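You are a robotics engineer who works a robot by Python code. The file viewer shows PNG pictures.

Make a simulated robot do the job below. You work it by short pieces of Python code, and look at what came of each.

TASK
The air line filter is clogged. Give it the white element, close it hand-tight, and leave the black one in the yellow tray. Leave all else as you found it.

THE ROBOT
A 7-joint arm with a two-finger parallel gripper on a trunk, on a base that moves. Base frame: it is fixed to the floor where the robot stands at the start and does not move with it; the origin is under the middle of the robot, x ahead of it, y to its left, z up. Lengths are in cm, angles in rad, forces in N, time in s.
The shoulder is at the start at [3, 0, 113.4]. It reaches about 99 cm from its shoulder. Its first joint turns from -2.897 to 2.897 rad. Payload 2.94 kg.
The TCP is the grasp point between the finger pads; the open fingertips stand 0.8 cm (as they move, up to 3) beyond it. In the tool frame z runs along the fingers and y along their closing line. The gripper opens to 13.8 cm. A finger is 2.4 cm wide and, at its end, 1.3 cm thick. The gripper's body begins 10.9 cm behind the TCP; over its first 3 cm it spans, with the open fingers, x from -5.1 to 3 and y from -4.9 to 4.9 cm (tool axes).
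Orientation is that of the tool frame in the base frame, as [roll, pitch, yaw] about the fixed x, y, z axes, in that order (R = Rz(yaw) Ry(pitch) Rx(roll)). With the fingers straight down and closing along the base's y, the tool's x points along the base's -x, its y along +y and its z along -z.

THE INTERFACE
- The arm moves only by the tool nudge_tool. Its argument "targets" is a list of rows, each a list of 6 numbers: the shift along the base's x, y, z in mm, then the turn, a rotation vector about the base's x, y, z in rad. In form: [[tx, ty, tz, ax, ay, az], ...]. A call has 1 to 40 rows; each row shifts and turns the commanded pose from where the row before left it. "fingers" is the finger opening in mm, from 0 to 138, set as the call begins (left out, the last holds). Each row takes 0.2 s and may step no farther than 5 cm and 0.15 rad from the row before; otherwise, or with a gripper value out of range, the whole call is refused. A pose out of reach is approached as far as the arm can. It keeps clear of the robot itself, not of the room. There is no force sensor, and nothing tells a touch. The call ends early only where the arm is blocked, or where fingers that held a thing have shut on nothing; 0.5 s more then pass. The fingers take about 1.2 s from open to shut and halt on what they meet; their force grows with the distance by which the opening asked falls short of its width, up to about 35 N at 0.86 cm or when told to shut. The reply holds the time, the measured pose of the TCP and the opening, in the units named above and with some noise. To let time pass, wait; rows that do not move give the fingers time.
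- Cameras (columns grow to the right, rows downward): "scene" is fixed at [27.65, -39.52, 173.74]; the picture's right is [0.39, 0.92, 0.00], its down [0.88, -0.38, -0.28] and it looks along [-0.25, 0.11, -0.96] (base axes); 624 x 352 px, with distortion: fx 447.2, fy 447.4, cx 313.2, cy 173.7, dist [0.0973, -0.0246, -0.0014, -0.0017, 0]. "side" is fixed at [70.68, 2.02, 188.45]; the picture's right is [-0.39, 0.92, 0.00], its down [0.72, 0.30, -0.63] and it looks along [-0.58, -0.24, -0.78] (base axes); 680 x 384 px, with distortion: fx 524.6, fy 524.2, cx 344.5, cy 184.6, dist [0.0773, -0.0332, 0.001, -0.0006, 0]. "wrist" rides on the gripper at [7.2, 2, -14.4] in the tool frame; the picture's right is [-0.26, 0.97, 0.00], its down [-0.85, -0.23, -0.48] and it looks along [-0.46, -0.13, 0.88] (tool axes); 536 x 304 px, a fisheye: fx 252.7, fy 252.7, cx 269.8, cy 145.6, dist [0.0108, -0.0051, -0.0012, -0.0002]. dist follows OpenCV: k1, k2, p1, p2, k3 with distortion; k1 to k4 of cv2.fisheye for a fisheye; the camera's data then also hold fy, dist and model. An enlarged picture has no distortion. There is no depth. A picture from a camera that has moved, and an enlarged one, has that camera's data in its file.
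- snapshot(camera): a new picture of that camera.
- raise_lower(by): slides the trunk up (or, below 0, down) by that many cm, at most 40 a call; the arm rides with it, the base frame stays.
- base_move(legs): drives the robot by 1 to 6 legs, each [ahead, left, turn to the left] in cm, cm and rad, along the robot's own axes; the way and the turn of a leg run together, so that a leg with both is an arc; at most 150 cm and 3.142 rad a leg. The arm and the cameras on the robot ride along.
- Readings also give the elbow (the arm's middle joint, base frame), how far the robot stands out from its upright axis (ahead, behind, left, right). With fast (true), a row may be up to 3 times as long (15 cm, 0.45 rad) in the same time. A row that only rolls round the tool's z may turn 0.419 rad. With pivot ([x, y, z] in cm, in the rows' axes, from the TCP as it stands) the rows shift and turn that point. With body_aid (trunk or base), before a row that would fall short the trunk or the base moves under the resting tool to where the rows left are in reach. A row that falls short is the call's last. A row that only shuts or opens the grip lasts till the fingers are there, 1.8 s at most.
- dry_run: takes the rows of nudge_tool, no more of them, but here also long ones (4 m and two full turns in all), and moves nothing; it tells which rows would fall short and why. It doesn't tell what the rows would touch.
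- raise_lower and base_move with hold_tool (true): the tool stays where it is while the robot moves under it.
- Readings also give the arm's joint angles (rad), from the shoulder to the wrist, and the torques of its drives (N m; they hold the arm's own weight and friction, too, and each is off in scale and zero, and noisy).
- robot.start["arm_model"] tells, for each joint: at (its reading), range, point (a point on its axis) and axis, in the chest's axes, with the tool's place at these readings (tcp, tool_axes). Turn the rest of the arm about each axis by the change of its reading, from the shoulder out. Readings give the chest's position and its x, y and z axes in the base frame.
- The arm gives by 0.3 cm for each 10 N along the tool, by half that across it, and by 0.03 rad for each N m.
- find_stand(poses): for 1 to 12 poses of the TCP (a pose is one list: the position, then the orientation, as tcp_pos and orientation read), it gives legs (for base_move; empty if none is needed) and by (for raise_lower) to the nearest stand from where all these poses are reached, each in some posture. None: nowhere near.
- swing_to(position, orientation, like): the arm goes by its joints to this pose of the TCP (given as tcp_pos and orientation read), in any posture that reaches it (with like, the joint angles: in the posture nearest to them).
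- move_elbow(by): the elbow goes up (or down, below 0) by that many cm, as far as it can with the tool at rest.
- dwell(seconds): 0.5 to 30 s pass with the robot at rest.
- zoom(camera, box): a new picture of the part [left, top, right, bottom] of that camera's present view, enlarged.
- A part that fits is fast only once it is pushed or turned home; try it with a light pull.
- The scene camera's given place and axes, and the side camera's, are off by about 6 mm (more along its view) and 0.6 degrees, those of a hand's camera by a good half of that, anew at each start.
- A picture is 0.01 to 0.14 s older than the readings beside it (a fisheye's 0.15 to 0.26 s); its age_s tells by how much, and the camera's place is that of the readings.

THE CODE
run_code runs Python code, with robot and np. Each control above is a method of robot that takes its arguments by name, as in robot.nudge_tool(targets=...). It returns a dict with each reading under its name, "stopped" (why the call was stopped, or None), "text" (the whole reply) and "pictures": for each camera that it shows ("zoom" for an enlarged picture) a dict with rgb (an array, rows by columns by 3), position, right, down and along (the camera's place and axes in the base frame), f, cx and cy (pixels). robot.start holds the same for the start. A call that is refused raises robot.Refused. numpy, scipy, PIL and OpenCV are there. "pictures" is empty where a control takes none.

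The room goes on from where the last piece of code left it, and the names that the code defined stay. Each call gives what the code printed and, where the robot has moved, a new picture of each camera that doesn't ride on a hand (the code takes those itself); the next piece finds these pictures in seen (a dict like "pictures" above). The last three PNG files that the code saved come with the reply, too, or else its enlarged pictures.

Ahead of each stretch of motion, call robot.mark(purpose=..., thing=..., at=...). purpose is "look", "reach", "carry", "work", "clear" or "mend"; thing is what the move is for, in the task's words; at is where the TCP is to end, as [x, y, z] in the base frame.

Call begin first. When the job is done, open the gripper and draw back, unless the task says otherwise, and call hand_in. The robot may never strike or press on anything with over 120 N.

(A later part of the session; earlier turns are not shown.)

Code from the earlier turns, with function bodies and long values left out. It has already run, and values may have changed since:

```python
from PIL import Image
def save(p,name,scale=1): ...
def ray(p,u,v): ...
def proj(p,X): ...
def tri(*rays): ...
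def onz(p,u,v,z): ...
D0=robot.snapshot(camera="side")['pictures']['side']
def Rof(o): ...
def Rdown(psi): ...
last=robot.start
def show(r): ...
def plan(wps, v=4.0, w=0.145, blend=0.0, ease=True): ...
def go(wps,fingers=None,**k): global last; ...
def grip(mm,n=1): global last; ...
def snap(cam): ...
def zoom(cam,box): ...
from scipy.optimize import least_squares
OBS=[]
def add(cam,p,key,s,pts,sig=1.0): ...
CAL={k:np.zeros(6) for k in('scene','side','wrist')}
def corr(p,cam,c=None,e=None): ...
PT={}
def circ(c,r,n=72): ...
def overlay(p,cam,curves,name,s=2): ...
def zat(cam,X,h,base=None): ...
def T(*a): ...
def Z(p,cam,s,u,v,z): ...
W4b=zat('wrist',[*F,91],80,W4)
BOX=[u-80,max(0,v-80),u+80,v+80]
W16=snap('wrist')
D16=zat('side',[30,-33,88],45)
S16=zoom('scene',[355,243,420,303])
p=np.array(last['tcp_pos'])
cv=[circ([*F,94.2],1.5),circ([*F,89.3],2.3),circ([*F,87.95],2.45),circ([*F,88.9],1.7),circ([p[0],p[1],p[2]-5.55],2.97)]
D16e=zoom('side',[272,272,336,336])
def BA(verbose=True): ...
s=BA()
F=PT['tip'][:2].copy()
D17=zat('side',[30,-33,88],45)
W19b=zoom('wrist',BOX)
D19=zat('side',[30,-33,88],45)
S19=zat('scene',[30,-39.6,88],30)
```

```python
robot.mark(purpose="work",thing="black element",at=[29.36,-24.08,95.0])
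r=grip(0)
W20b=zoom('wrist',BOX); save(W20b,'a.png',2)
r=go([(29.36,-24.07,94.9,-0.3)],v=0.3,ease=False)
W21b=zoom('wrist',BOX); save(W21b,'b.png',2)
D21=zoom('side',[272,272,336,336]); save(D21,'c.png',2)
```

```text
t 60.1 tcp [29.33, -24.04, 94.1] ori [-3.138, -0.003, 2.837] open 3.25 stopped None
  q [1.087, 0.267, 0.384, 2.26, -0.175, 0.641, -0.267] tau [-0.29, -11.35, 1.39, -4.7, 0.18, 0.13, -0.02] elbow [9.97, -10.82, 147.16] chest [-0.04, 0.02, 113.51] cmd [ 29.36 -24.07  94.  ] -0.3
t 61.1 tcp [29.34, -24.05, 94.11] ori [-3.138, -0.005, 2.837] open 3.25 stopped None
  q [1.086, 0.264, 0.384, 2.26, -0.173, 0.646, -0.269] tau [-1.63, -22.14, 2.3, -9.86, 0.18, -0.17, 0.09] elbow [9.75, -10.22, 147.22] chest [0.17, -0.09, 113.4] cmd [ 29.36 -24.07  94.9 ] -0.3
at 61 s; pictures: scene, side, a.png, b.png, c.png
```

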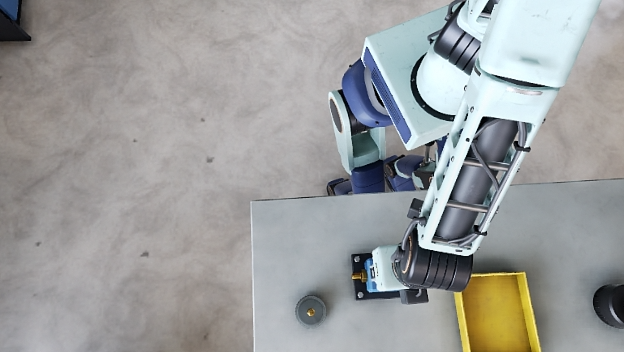

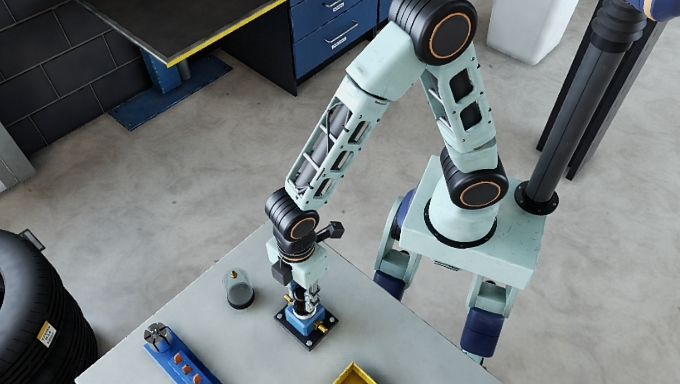

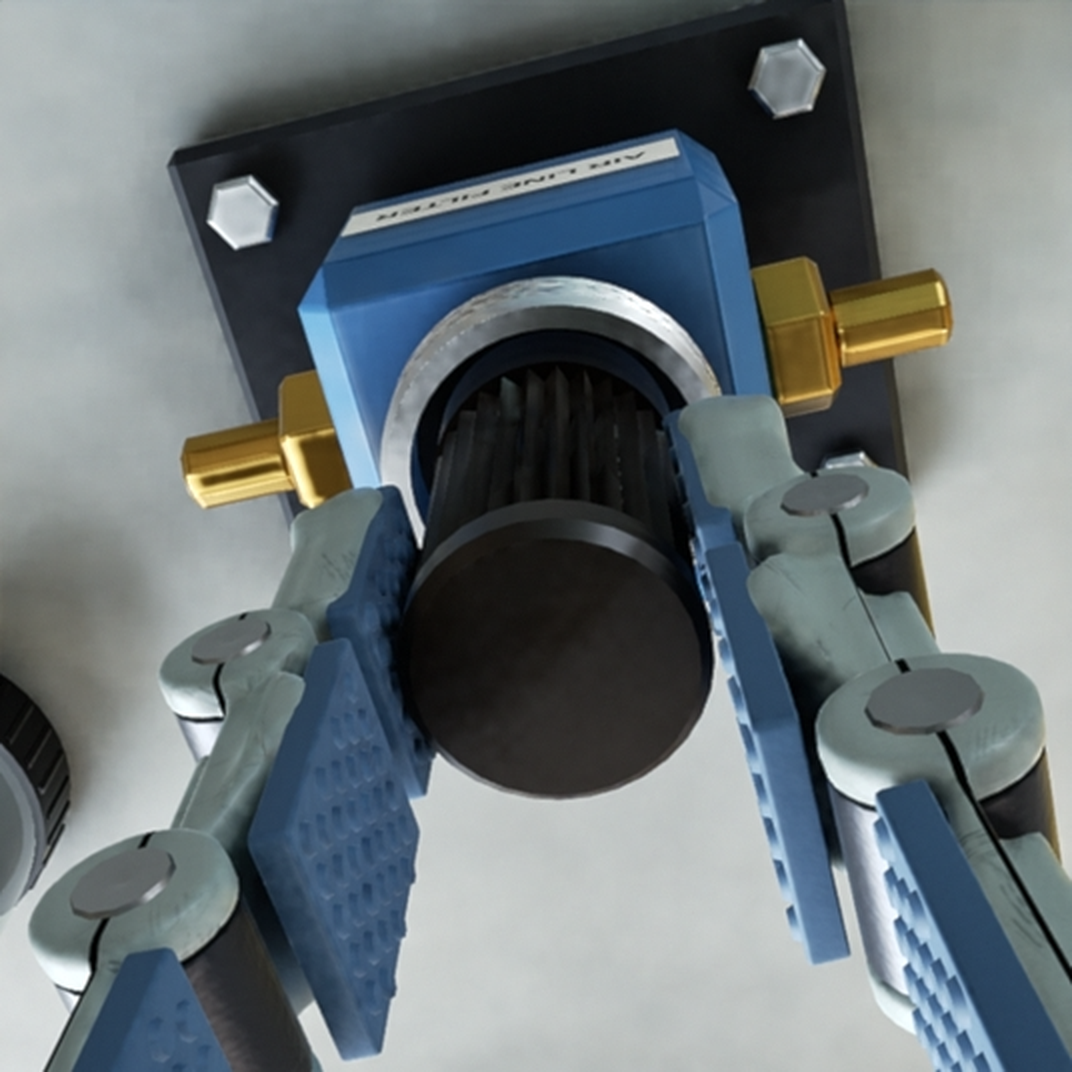

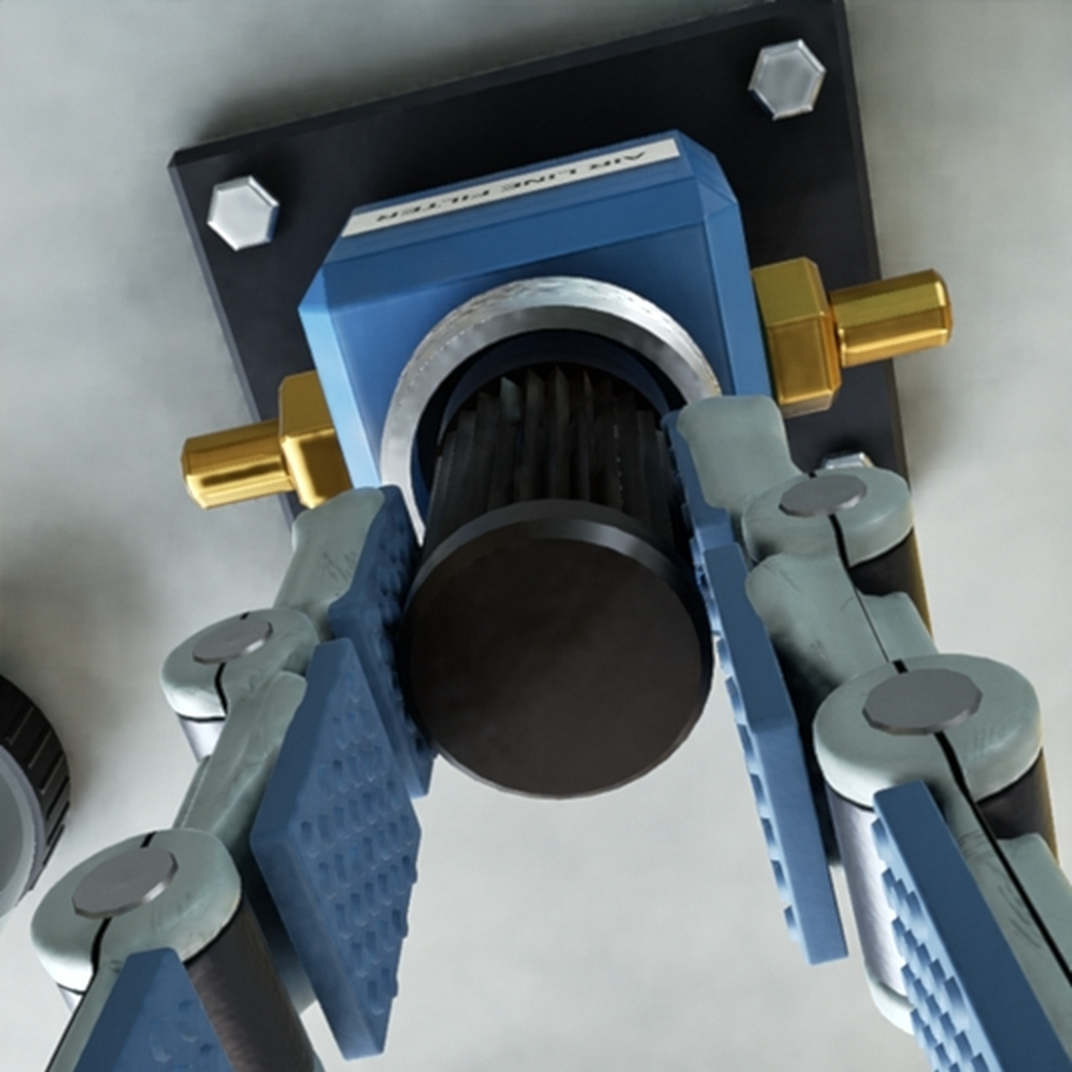

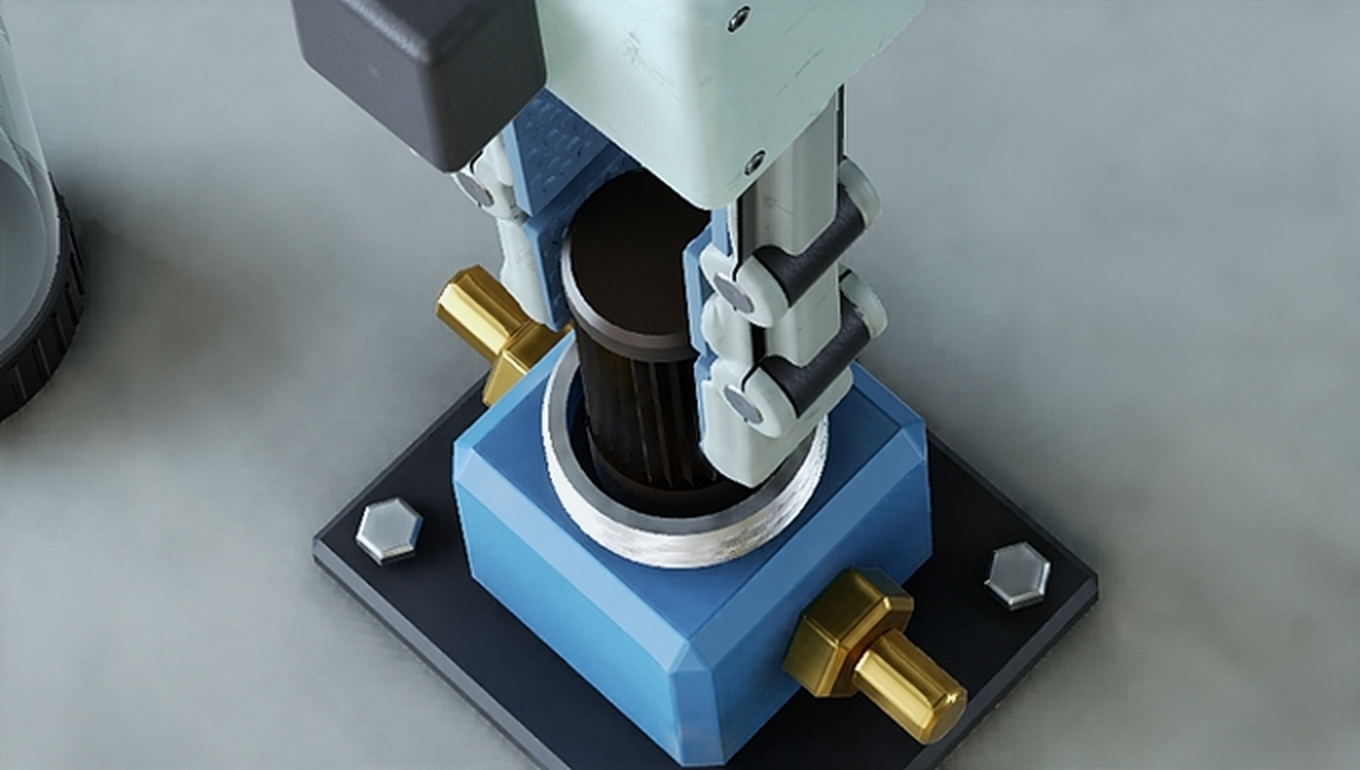

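```python
robot.mark(purpose="work",thing="black element",at=[29.36,-24.08,94.5])
r=go([(29.36,-24.07,94.5,-0.15),(29.36,-24.07,94.5,0.4)],v=0.3,w=0.14,ease=False)
W22b=zoom('wrist',BOX); save(W22b,'b.png',2)
D22=zoom('side',[272,272,336,336]); save(D22,'c.png',2)
```

```text
t 62.9 tcp [29.36, -24.16, 93.97] ori [-3.141, -0.008, -2.742] open 3.25 stopped None
  q [1.187, 0.279, 0.497, 2.26, -0.23, 0.648, -0.922] tau [-1.84, -16.43, 4.05, -8.49, 0.53, -0.45, 0.01] elbow [9.11, -11.2, 147.39] chest [0.03, -0.07, 113.29] cmd [ 29.36 -24.07  94.5 ] 0.4
at 63 s; pictures: scene, side, b.png, c.png
```

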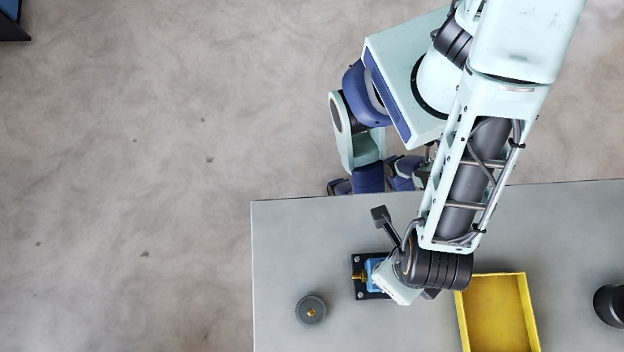

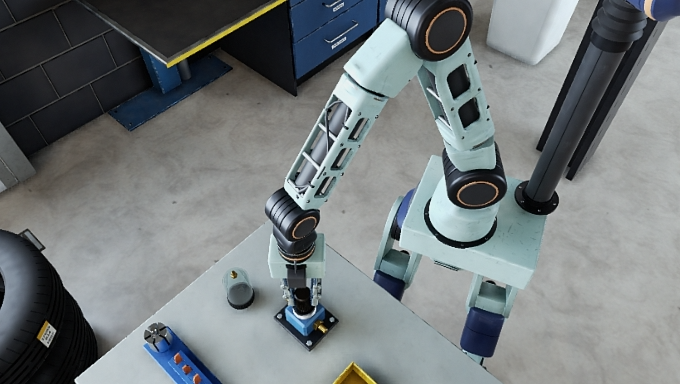

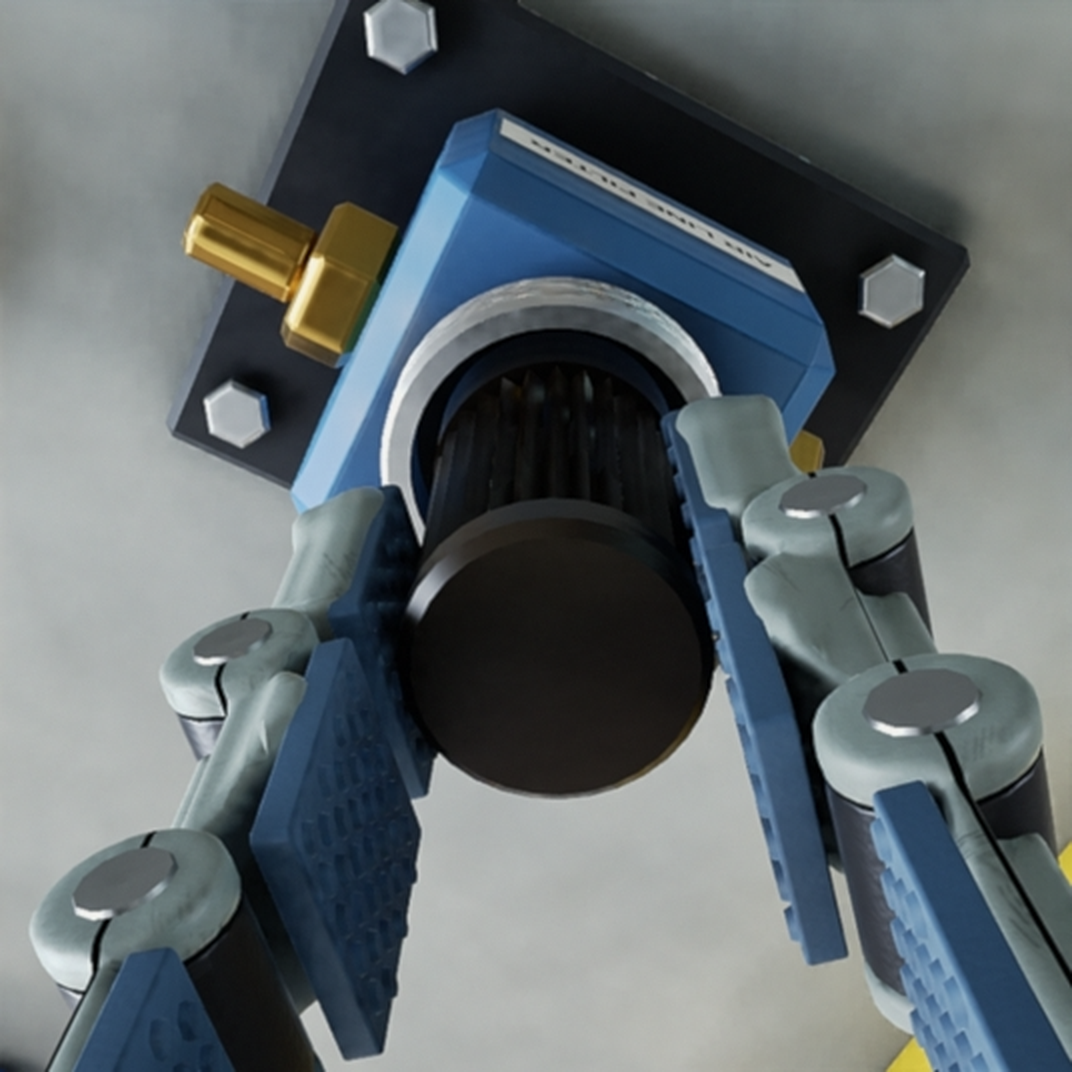

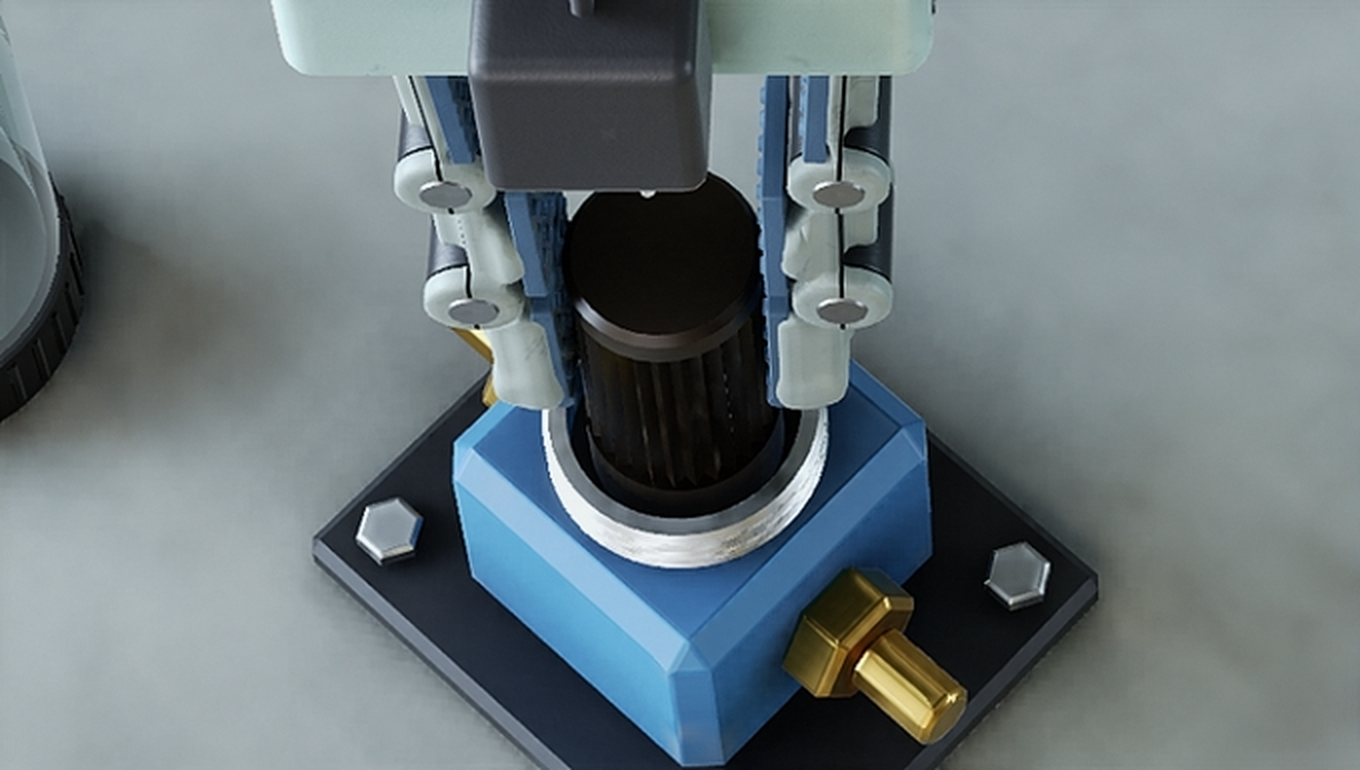

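```python
robot.mark(purpose="work",thing="black element",at=[29.36,-24.08,94.5])
r=go([(29.36,-24.07,94.5,2.4)],w=0.25)
W23b=zoom('wrist',BOX); save(W23b,'b.png',2)
D23=zoom('side',[272,272,336,336]); save(D23,'c.png',2)
def edge_y(p,x0,x1,y0,y1):
    g=p['rgb'][y0:y1,x0:x1].astype(float).mean((1,2)); d=np.diff(g); i=np.argmax(np.abs(d)); a=max(0,i-2); w=np.clip(d[a:i+3]*np.sign(d[i]),0,None)
    return round(float(y0+a+0.5+(w*np.arange(len(w))).sum()/w.sum()),2)
for n,p in (('20',W20b),('21',W21b),('22',W22b),('23',W23b)):
    print(n,'ring inner',edge_y(p,270,285,159,172),'elem far edge',edge_y(p,270,285,392,408))
for n,p in (('16',D16e),('21',D21),('22',D22),('23',D23)):
    print(n,edge_y(p,322,336,162,172))
```

```text
t 65.0 tcp [29.48, -24.03, 94.08] ori [3.14, -0.003, -0.743] open 3.25 stopped None
  q [1.592, 0.394, 0.967, 2.262, -0.511, 0.709, -2.66] tau [-1.17, -12.66, 5.92, -5.81, 0.34, 0.47, -0.01] elbow [5.41, -15.61, 145.9] chest [0.06, -0.09, 113.29] cmd [ 29.36 -24.07  94.5 ] 2.4
20 ring inner 163.81 elem far edge 398.83
21 ring inner 163.82 elem far edge 398.79
22 ring inner 163.86 elem far edge 398.11
23 ring inner 163.47 elem far edge 398.12
16 167.05
21 167.13
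22 167.05
23 168.8
at 65 s; pictures: scene, side, b.png, c.png
```

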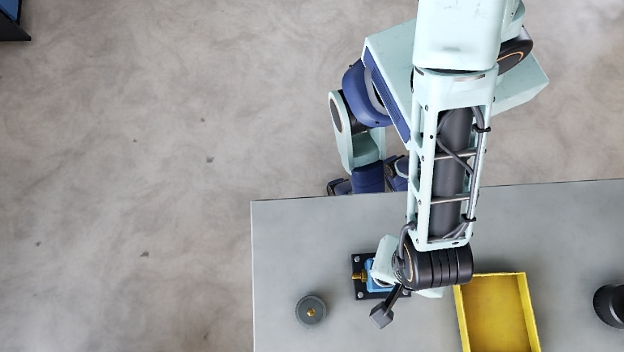

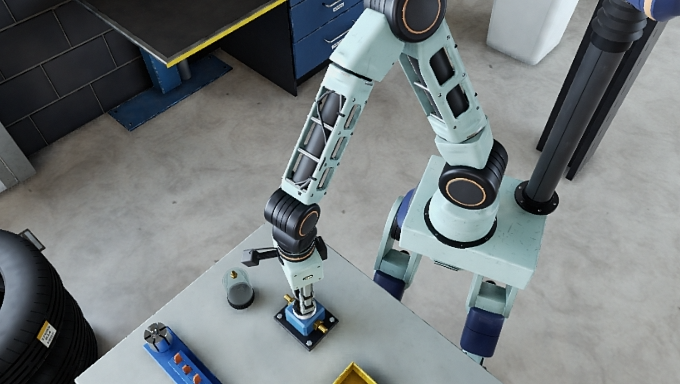

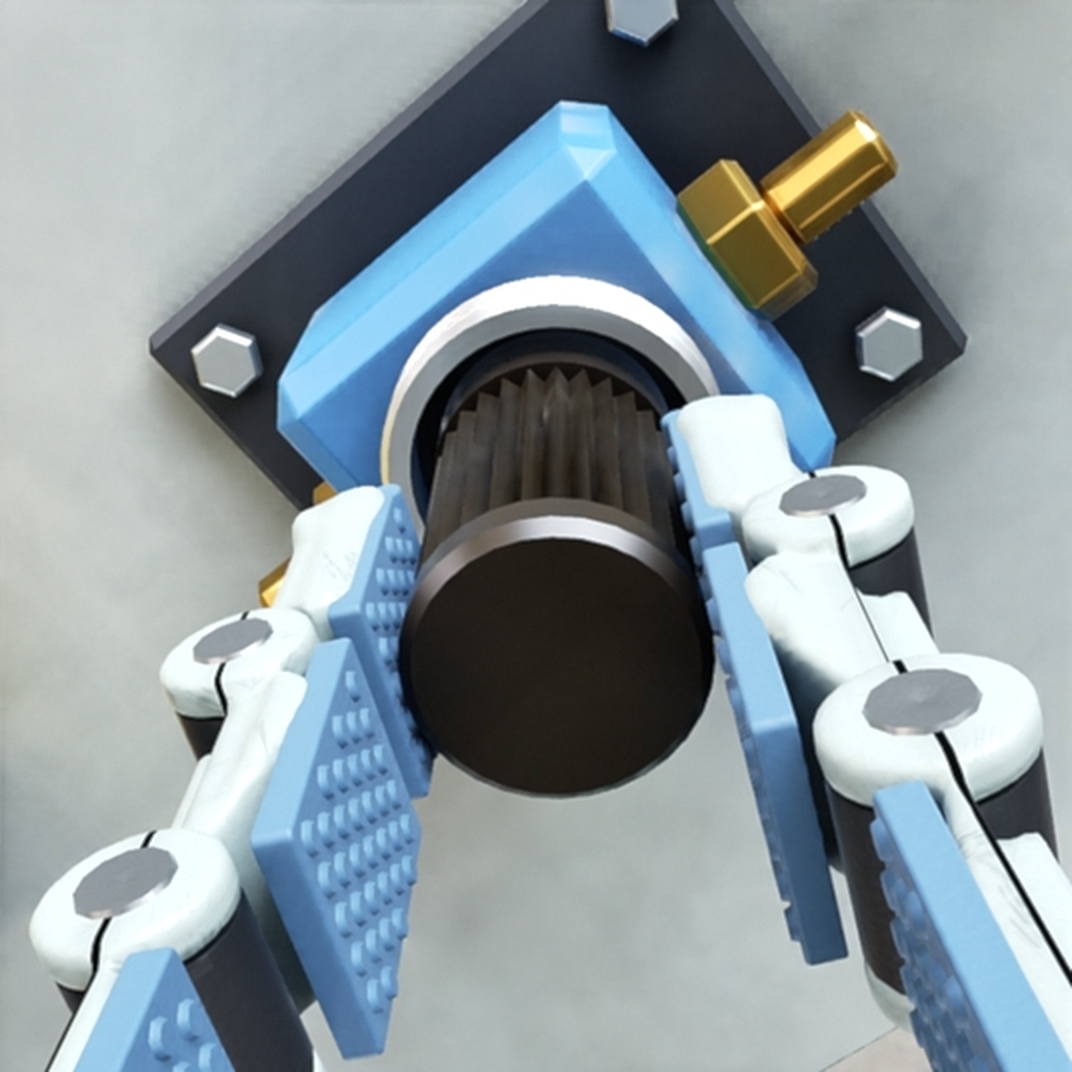

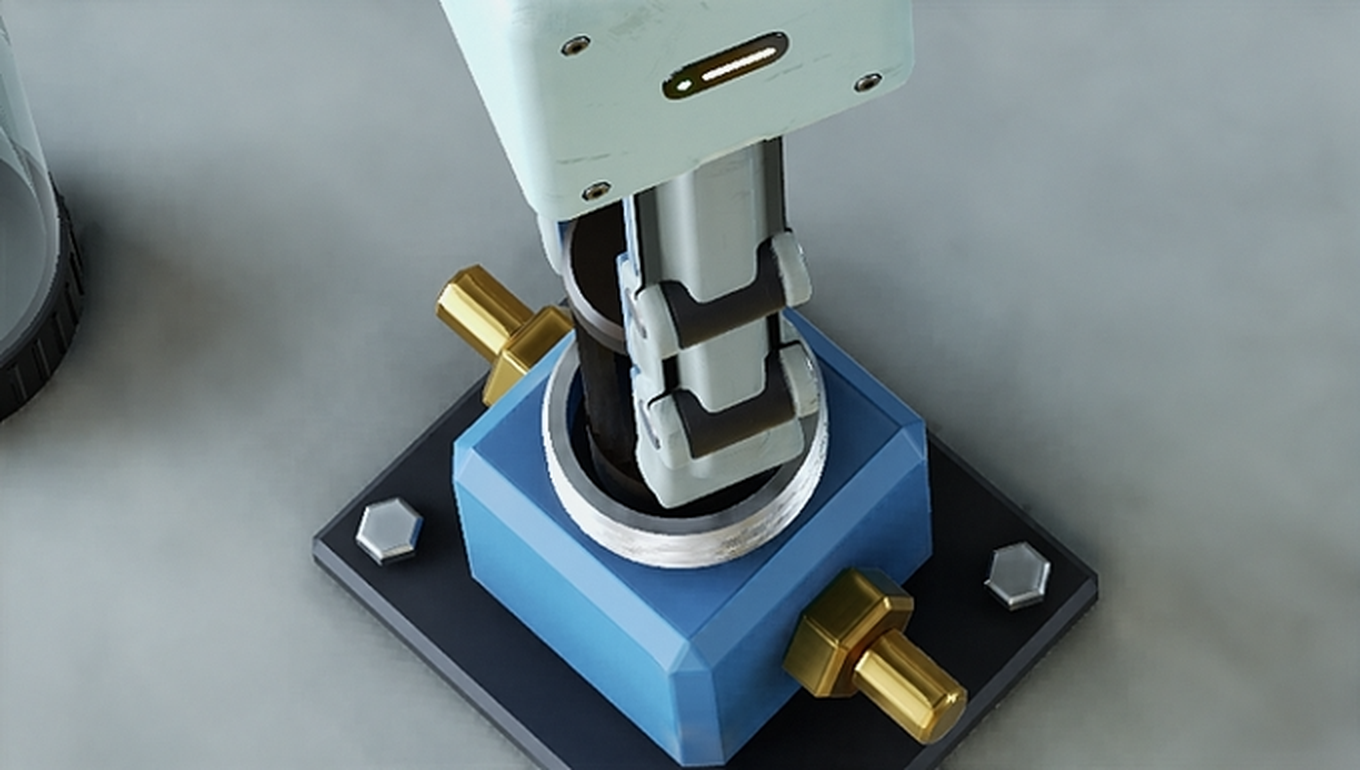

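```python
from scipy import ndimage as ndi
def shift_y(a,b,box):
    x0,y0,x1,y1=box; A=a['rgb'].astype(float).mean(2);B=b['rgb'].astype(float).mean(2); best=[]
    A=ndi.gaussian_filter(A,0.7);B=ndi.gaussian_filter(B,0.7)
    for dy in np.arange(-2,2.01,0.05):
        Bs=ndi.shift(B[y0-6:y1+6,x0:x1],(-dy,0),order=3,mode='nearest')[6:-6]
        best.append((np.corrcoef(np.diff(A[y0:y1,x0:x1],axis=0).ravel(),np.diff(Bs,axis=0).ravel())[0,1],dy))
    return np.round(max(best),3)
for n,p in (('21',D21),('22',D22),('23',D23),('23b',zoom('side',[272,272,336,336]))):
    print(n,shift_y(D16e,p,(293,152,309,180)),'ref ring',shift_y(D16e,p,(290,250,320,285)))
ims=[np.array(Image.fromarray(p['rgb'][140:250,275:325]).resize((400,880),Image.BICUBIC)) for p in (D16e,D22,D23)]
Image.fromarray((255*(np.hstack(ims)/255.)**0.6).astype(np.uint8)).save('a.png')
```

```text
21 [0.994 0.3  ] ref ring [0.997 0.   ]
22 [0.972 0.1  ] ref ring [0.999 0.   ]
23 [ 0.986 -0.6  ] ref ring [0.998 0.   ]
23b [ 0.986 -0.6  ] ref ring [0.998 0.   ]
at 65 s; pictures: a.png
```

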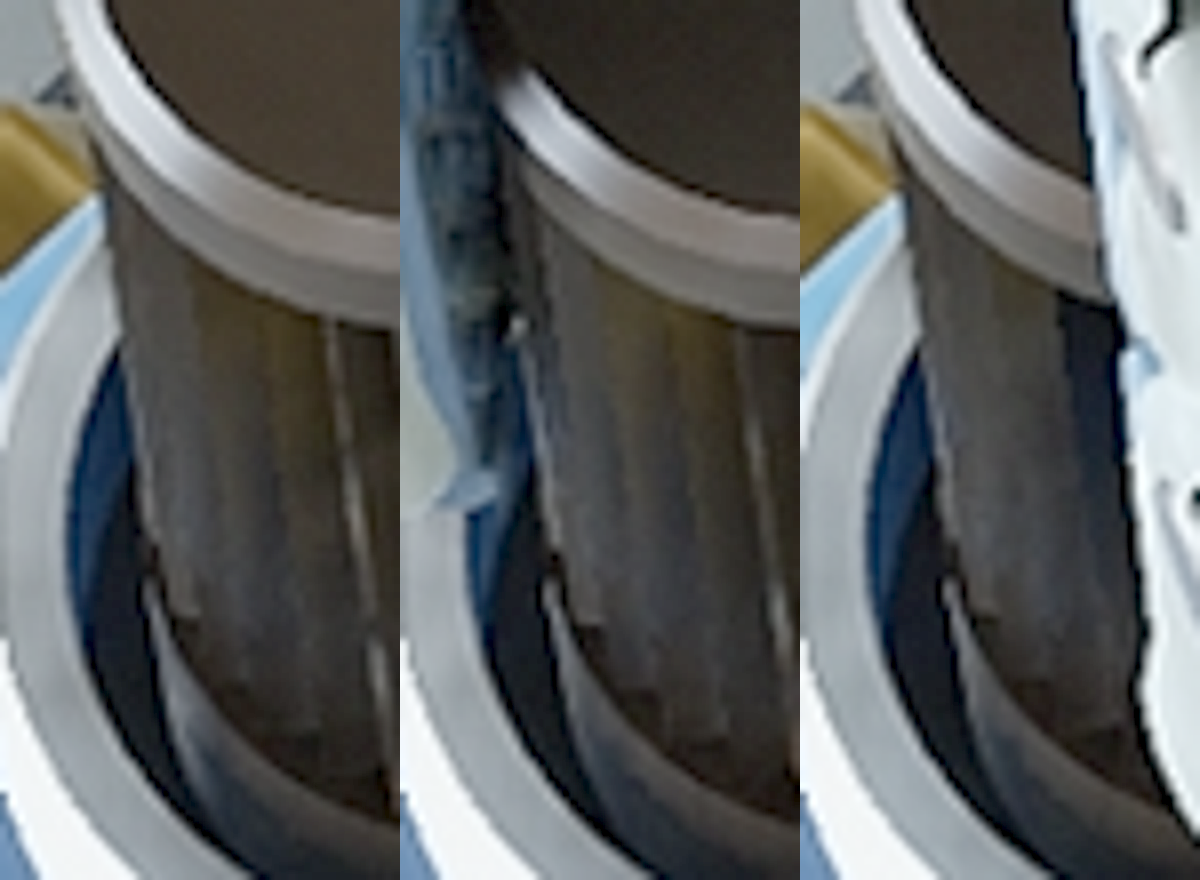

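```python
robot.mark(purpose="reach",thing="black element",at=[29.37,-24.07,94.1])
r=grip(54)
r=go([(29.37,-24.07,94.05,-3.45)],w=0.41)
r=grip(0)
W24b=zoom('wrist',BOX)
robot.mark(purpose="work",thing="black element",at=[29.37,-24.07,94.6])
for psi,z in ((-1.95,94.52),(-0.5,94.56),(0.95,94.6),(2.4,94.64)):
    r=go([(29.37,-24.07,z,psi)],w=0.3)
    print(shift_y(D16e,zoom('side',[272,272,336,336]),(293,152,309,180)))
    if r['tcp_pos'][2]>z-0.1: print('free'); break
W25b=zoom('wrist',BOX); save(W25b,'a.png',2)
D25=zoom('side',[272,272,336,336]); save(D25,'c.png',2)
```

```text
t 65.8 tcp [29.3, -23.93, 94.51] ori [3.14, -0.005, -0.741] open 5.36 stopped None
  q [1.604, 0.386, 0.979, 2.26, -0.497, 0.717, -2.672] tau [-1.5, -9.59, 2.91, -4.66, -0.01, 0.04, 0.15] elbow [5.82, -15.43, 145.86] chest [0.01, 0.05, 113.4] cmd [ 29.36 -24.07  94.5 ] 2.4
t 69.5 tcp [29.4, -24.02, 94.12] ori [3.141, 0.001, -0.321] open 5.36 stopped None
  q [0.531, 0.255, -0.229, 2.257, 0.098, 0.639, 2.632] tau [-1.21, -11.93, -0.5, -4.92, 0.01, 0.06, 0.05] elbow [13.15, -6.96, 147.31] chest [0.01, 0.04, 113.43] cmd [ 29.37 -24.07  94.05] -3.45
t 70.2 tcp [29.39, -24.04, 94.12] ori [3.14, -0.001, -0.312] open 3.27 stopped None
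  q [0.532, 0.255, -0.227, 2.257, 0.098, 0.639, 2.625] tau [-1.03, -11.84, 0.11, -4.49, 0.07, 0.0, 0.03] elbow [13.15, -6.96, 147.31] chest [0.01, 0.04, 113.43] cmd [ 29.37 -24.07  94.05] -3.45
t 72.0 tcp [29.36, -23.98, 94.15] ori [3.141, 0.0, 1.187] open 3.27 stopped None
  q [0.789, 0.246, 0.052, 2.26, -0.021, 0.635, 1.234] tau [0.42, -15.48, 0.07, -5.4, -0.12, 0.86, -0.01] elbow [11.71, -8.33, 147.49] chest [0.01, -0.09, 113.45] cmd [ 29.37 -24.07  94.52] -1.95
[ 0.356 -2.   ]
t 73.5 tcp [29.38, -24.1, 94.08] ori [-3.14, -0.001, 2.636] open 3.27 stopped None
  q [1.04, 0.258, 0.33, 2.258, -0.14, 0.644, -0.103] tau [-0.05, -17.09, 1.7, -6.7, -0.05, -0.2, -0.04] elbow [10.39, -10.09, 147.36] chest [-0.01, -0.08, 113.42] cmd [ 29.37 -24.07  94.56] -0.5
[ 0.983 -1.5  ]
t 75.1 tcp [29.4, -24.14, 94.11] ori [3.141, -0.002, -2.197] open 3.27 stopped None
  q [1.292, 0.29, 0.609, 2.258, -0.274, 0.66, -1.428] tau [-0.42, -15.09, 2.72, -7.41, -0.12, -0.21, -0.04] elbow [8.3, -11.78, 146.96] chest [-0.01, -0.07, 113.4] cmd [ 29.37 -24.07  94.6 ] 0.95
[0.169 1.6  ]
t 76.6 tcp [29.35, -24.11, 94.32] ori [-3.141, -0.003, -0.747] open 3.27 stopped None
  q [1.567, 0.377, 0.93, 2.262, -0.471, 0.7, -2.7] tau [0.53, -13.31, 4.11, -6.03, -0.2, 0.5, -0.02] elbow [6.0, -15.02, 146.07] chest [0.02, -0.09, 113.46] cmd [ 29.37 -24.07  94.64] 2.4
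[ 0.792 -2.   ]
at 77 s; pictures: scene, side, a.png, c.png
```

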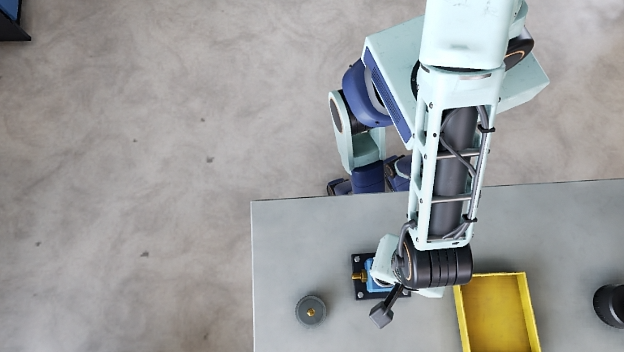

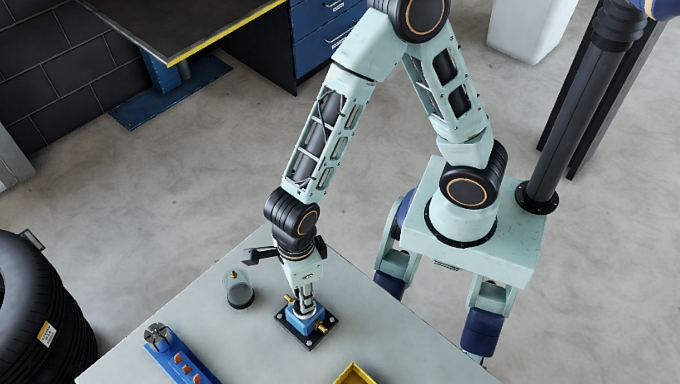

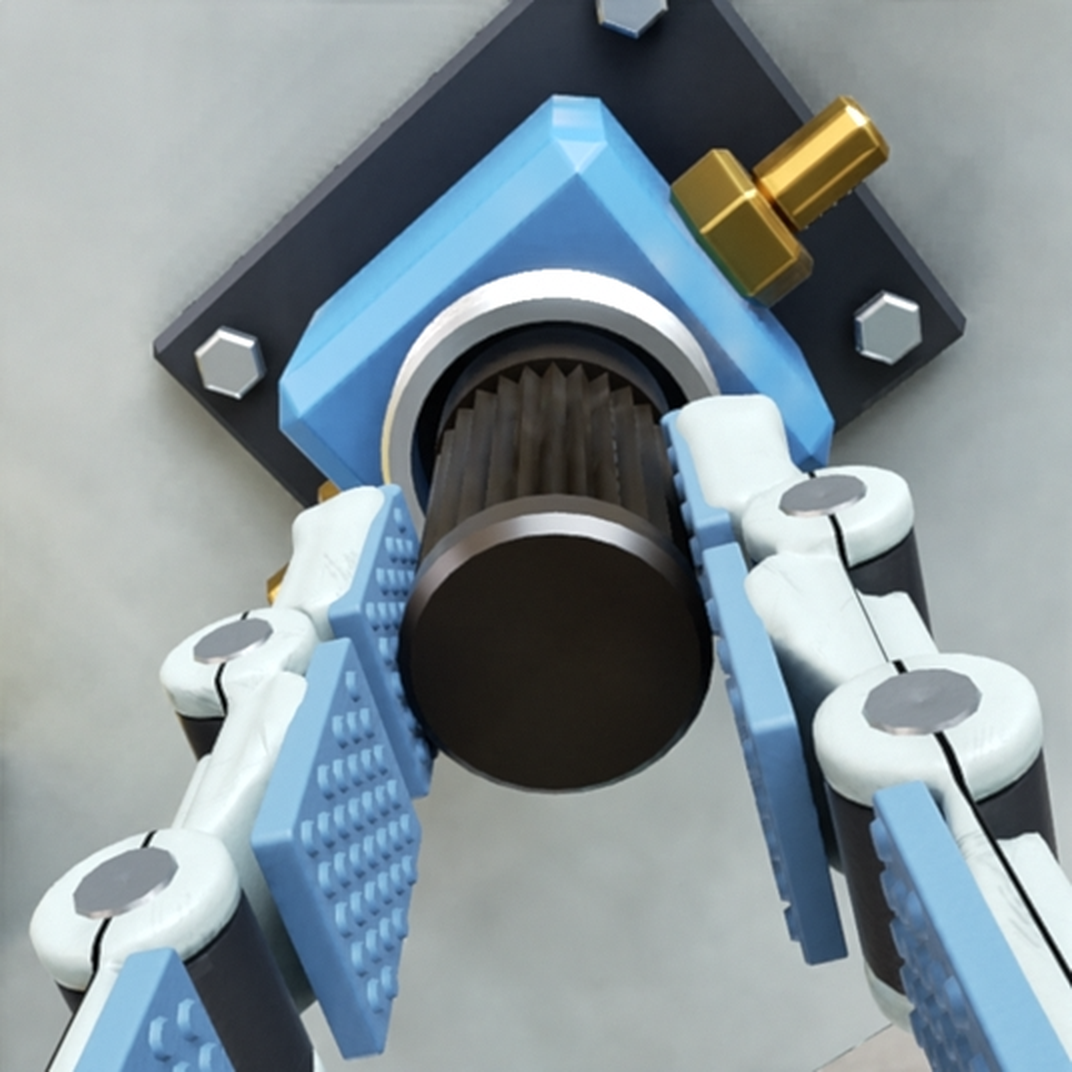

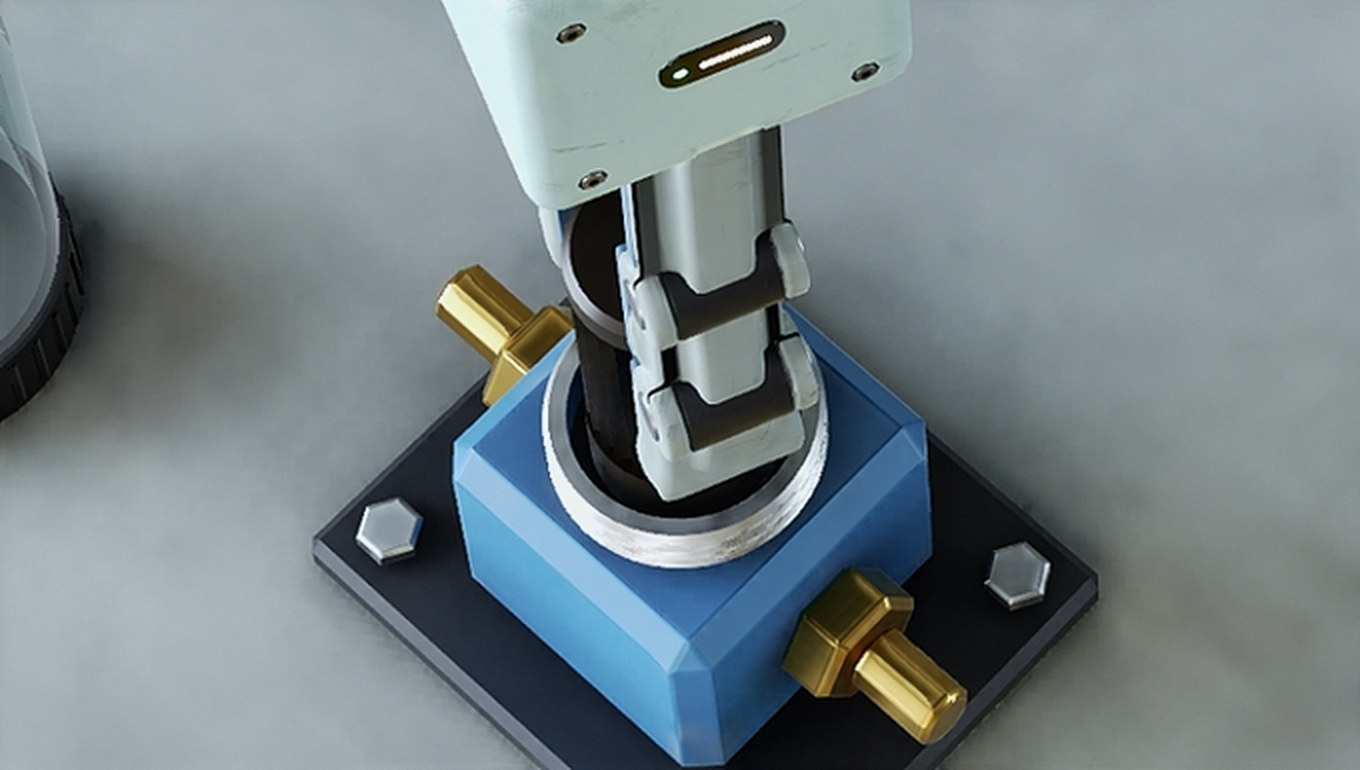

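```python
robot.mark(purpose="reach",thing="black element",at=[29.37,-24.07,94.2])
r=grip(54)
r=go([(29.37,-24.07,94.2,-3.45)],w=0.41)
r=grip(0)
W26b=zoom('wrist',BOX)
robot.mark(purpose="work",thing="black element",at=[29.37,-24.07,94.8])
for psi,z in ((-1.95,94.67),(-0.5,94.71),(0.95,94.75),(2.4,94.79)):
    r=go([(29.37,-24.07,z,psi)],w=0.3)
    if r['tcp_pos'][2]>z-0.12: print('free'); break
W27b=zoom('wrist',BOX); save(W27b,'a.png',2)
D27=zoom('side',[272,272,336,336]); save(D27,'c.png',2)
```

```text
t 77.3 tcp [29.32, -24.19, 94.73] ori [-3.141, -0.005, -0.746] open 5.35 stopped None
  q [1.578, 0.368, 0.939, 2.258, -0.459, 0.709, -2.712] tau [-1.34, -9.65, 2.96, -4.6, 0.06, 0.0, 0.09] elbow [5.76, -14.84, 146.21] chest [0.01, 0.02, 113.53] cmd [ 29.37 -24.07  94.64] 2.4
t 81.0 tcp [29.26, -24.08, 94.26] ori [-3.138, -0.002, -0.317] open 5.35 stopped None
  q [0.541, 0.253, -0.222, 2.258, 0.098, 0.637, 2.621] tau [-0.25, -12.17, -0.31, -4.8, 0.06, 0.05, -0.02] elbow [13.11, -6.63, 147.54] chest [0.02, 0.02, 113.54] cmd [ 29.37 -24.07  94.2 ] -3.45
t 81.7 tcp [29.26, -24.08, 94.26] ori [-3.138, -0.002, -0.317] open 3.22 stopped None
  q [0.539, 0.253, -0.222, 2.258, 0.098, 0.637, 2.623] tau [-0.37, -12.01, -0.34, -4.79, -0.05, -0.06, 0.07] elbow [13.11, -6.63, 147.54] chest [0.02, 0.02, 113.54] cmd [ 29.37 -24.07  94.2 ] -3.45
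t 83.5 tcp [29.3, -24.13, 94.21] ori [-3.139, -0.001, 1.185] open 3.22 stopped None
  q [0.794, 0.248, 0.058, 2.255, -0.024, 0.642, 1.237] tau [-1.01, -16.76, 0.54, -7.08, 0.03, 0.02, -0.01] elbow [11.62, -8.38, 147.32] chest [-0.01, -0.11, 113.39] cmd [ 29.37 -24.07  94.67] -1.95
t 85.0 tcp [29.53, -24.08, 94.38] ori [-3.14, 0.0, 2.634] open 3.22 stopped None
  q [0.984, 0.251, 0.269, 2.258, -0.113, 0.641, -0.126] tau [0.03, -17.7, 0.98, -6.55, -0.06, 0.53, -0.04] elbow [10.59, -9.68, 147.52] chest [0.02, -0.13, 113.39] cmd [ 29.37 -24.07  94.71] -0.5
t 86.5 tcp [29.29, -24.1, 94.33] ori [-3.14, 0.002, -2.193] open 3.22 stopped None
  q [1.251, 0.278, 0.564, 2.262, -0.241, 0.654, -1.464] tau [0.24, -16.11, 1.87, -6.67, -0.23, 0.47, -0.02] elbow [8.61, -11.54, 147.24] chest [0.1, -0.03, 113.38] cmd [ 29.37 -24.07  94.75] 0.95
t 88.0 tcp [29.24, -24.12, 94.37] ori [-3.139, 0.003, -0.747] open 3.22 stopped None
  q [1.534, 0.358, 0.89, 2.258, -0.433, 0.7, -2.731] tau [-0.25, -14.62, 4.29, -7.71, -0.27, -0.12, 0.03] elbow [6.38, -14.49, 146.29] chest [0.08, -0.02, 113.38] cmd [ 29.37 -24.07  94.79] 2.4
at 88 s; pictures: scene, side, a.png, c.png
```

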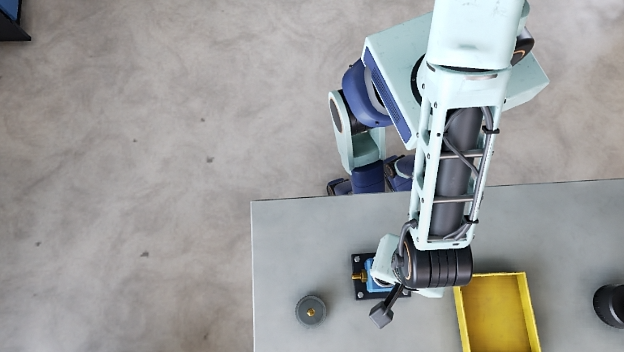

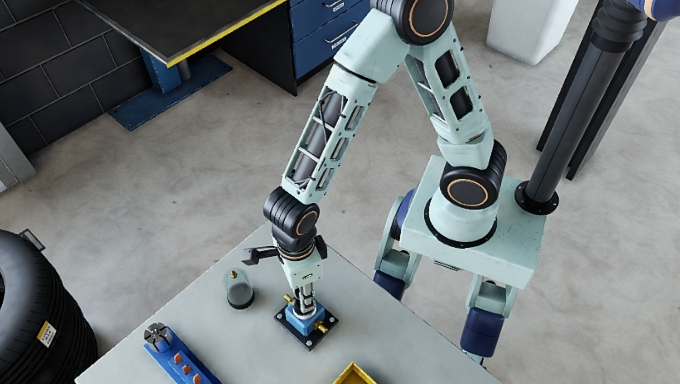

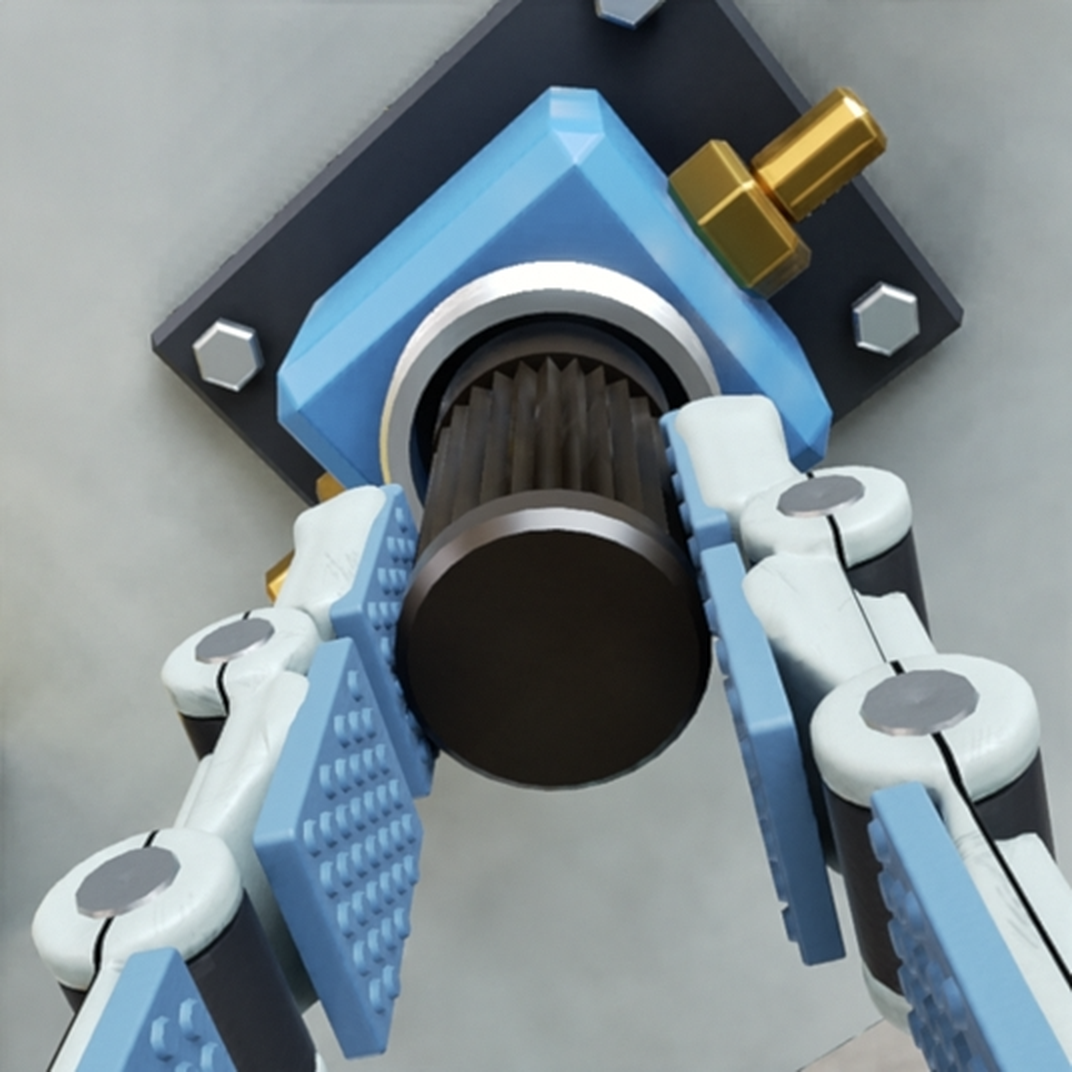

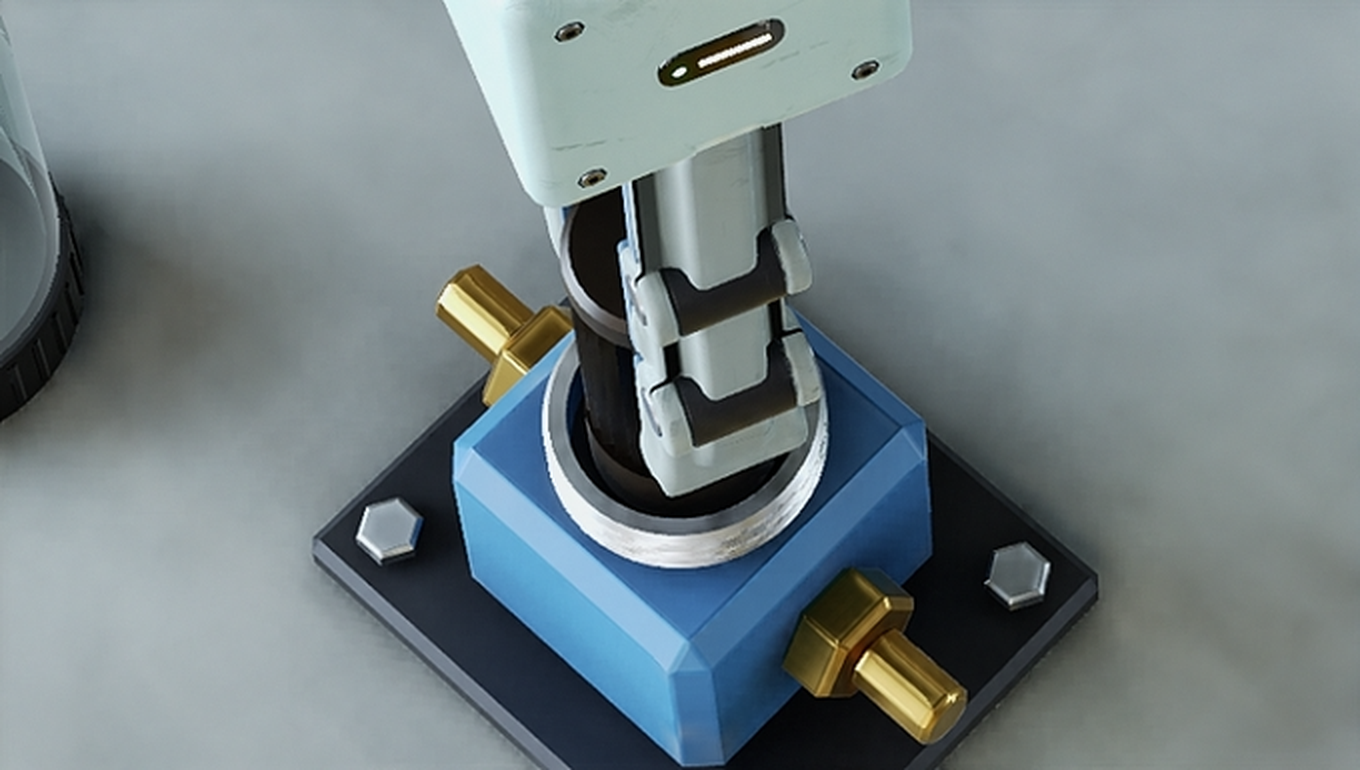

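```python
robot.mark(purpose="reach",thing="black element",at=[29.37,-24.07,94.35])
r=grip(54)
r=go([(29.39,-24.07,94.33,-3.45)],w=0.41)
r=grip(0)
W28b=zoom('wrist',BOX)
robot.mark(purpose="work",thing="black element",at=[29.37,-24.07,94.9])
for psi,z in ((-1.95,94.8),(-0.5,94.84),(1.15,94.89),(2.4,94.93)):
    r=go([(29.37,-24.07,z,psi)],w=0.3)
    if r['tcp_pos'][2]>z-0.12: print('free'); break
W29b=zoom('wrist',BOX); save(W29b,'a.png',2)
D29=zoom('side',[272,272,336,336]); save(D29,'c.png',2)
```

```text
t 88.7 tcp [29.37, -24.01, 94.85] ori [-3.14, 0.001, -0.744] open 5.39 stopped None
  q [1.545, 0.349, 0.901, 2.251, -0.419, 0.712, -2.744] tau [-0.94, -9.86, 2.5, -4.75, 0.04, 0.04, 0.12] elbow [6.37, -14.29, 146.56] chest [-0.02, 0.06, 113.42] cmd [ 29.37 -24.07  94.79] 2.4
t 92.2 tcp [29.33, -24.03, 94.37] ori [-3.139, -0.003, -0.316] open 5.39 stopped None
  q [0.539, 0.248, -0.222, 2.257, 0.094, 0.644, 2.628] tau [0.09, -12.69, -0.75, -4.51, -0.05, -0.09, -0.02] elbow [13.04, -7.17, 147.14] chest [-0.01, 0.07, 113.42] cmd [ 29.39 -24.07  94.33] -3.45
t 93.0 tcp [29.29, -24.02, 94.37] ori [-3.139, -0.003, -0.316] open 3.22 stopped None
  q [0.541, 0.248, -0.222, 2.257, 0.094, 0.644, 2.627] tau [-0.88, -12.43, -0.65, -4.49, -0.13, -0.18, 0.16] elbow [12.85, -6.79, 147.56] chest [-0.02, 0.06, 113.42] cmd [ 29.39 -24.07  94.33] -3.45
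t 94.8 tcp [29.31, -24.05, 94.41] ori [-3.139, -0.001, 1.185] open 3.22 stopped None
  q [0.742, 0.239, 0.0, 2.257, 0.002, 0.646, 1.213] tau [-0.82, -17.19, 0.08, -6.57, -0.16, 0.39, -0.05] elbow [11.66, -7.99, 147.72] chest [0.07, -0.09, 113.38] cmd [ 29.37 -24.07  94.8 ] -1.95
t 96.3 tcp [29.33, -24.2, 94.43] ori [-3.141, 0.0, 2.638] open 3.22 stopped None
  q [0.981, 0.248, 0.264, 2.257, -0.106, 0.648, -0.136] tau [0.67, -15.85, 0.74, -6.48, -0.19, 0.56, 0.04] elbow [10.4, -9.48, 147.35] chest [0.06, -0.08, 113.43] cmd [ 29.37 -24.07  94.84] -0.5
t 98.2 tcp [29.26, -24.04, 95.1] ori [-3.137, 0.0, -1.995] open 3.22 stopped None
  q [1.271, 0.267, 0.581, 2.257, -0.234, 0.67, -1.669] tau [-0.98, -10.78, 0.96, -5.11, -0.17, 0.14, 0.07] elbow [8.43, -10.79, 147.67] chest [-0.03, 0.05, 113.42] cmd [ 29.37 -24.07  94.89] 1.15
free
at 98 s; pictures: scene, side, a.png, c.png
```

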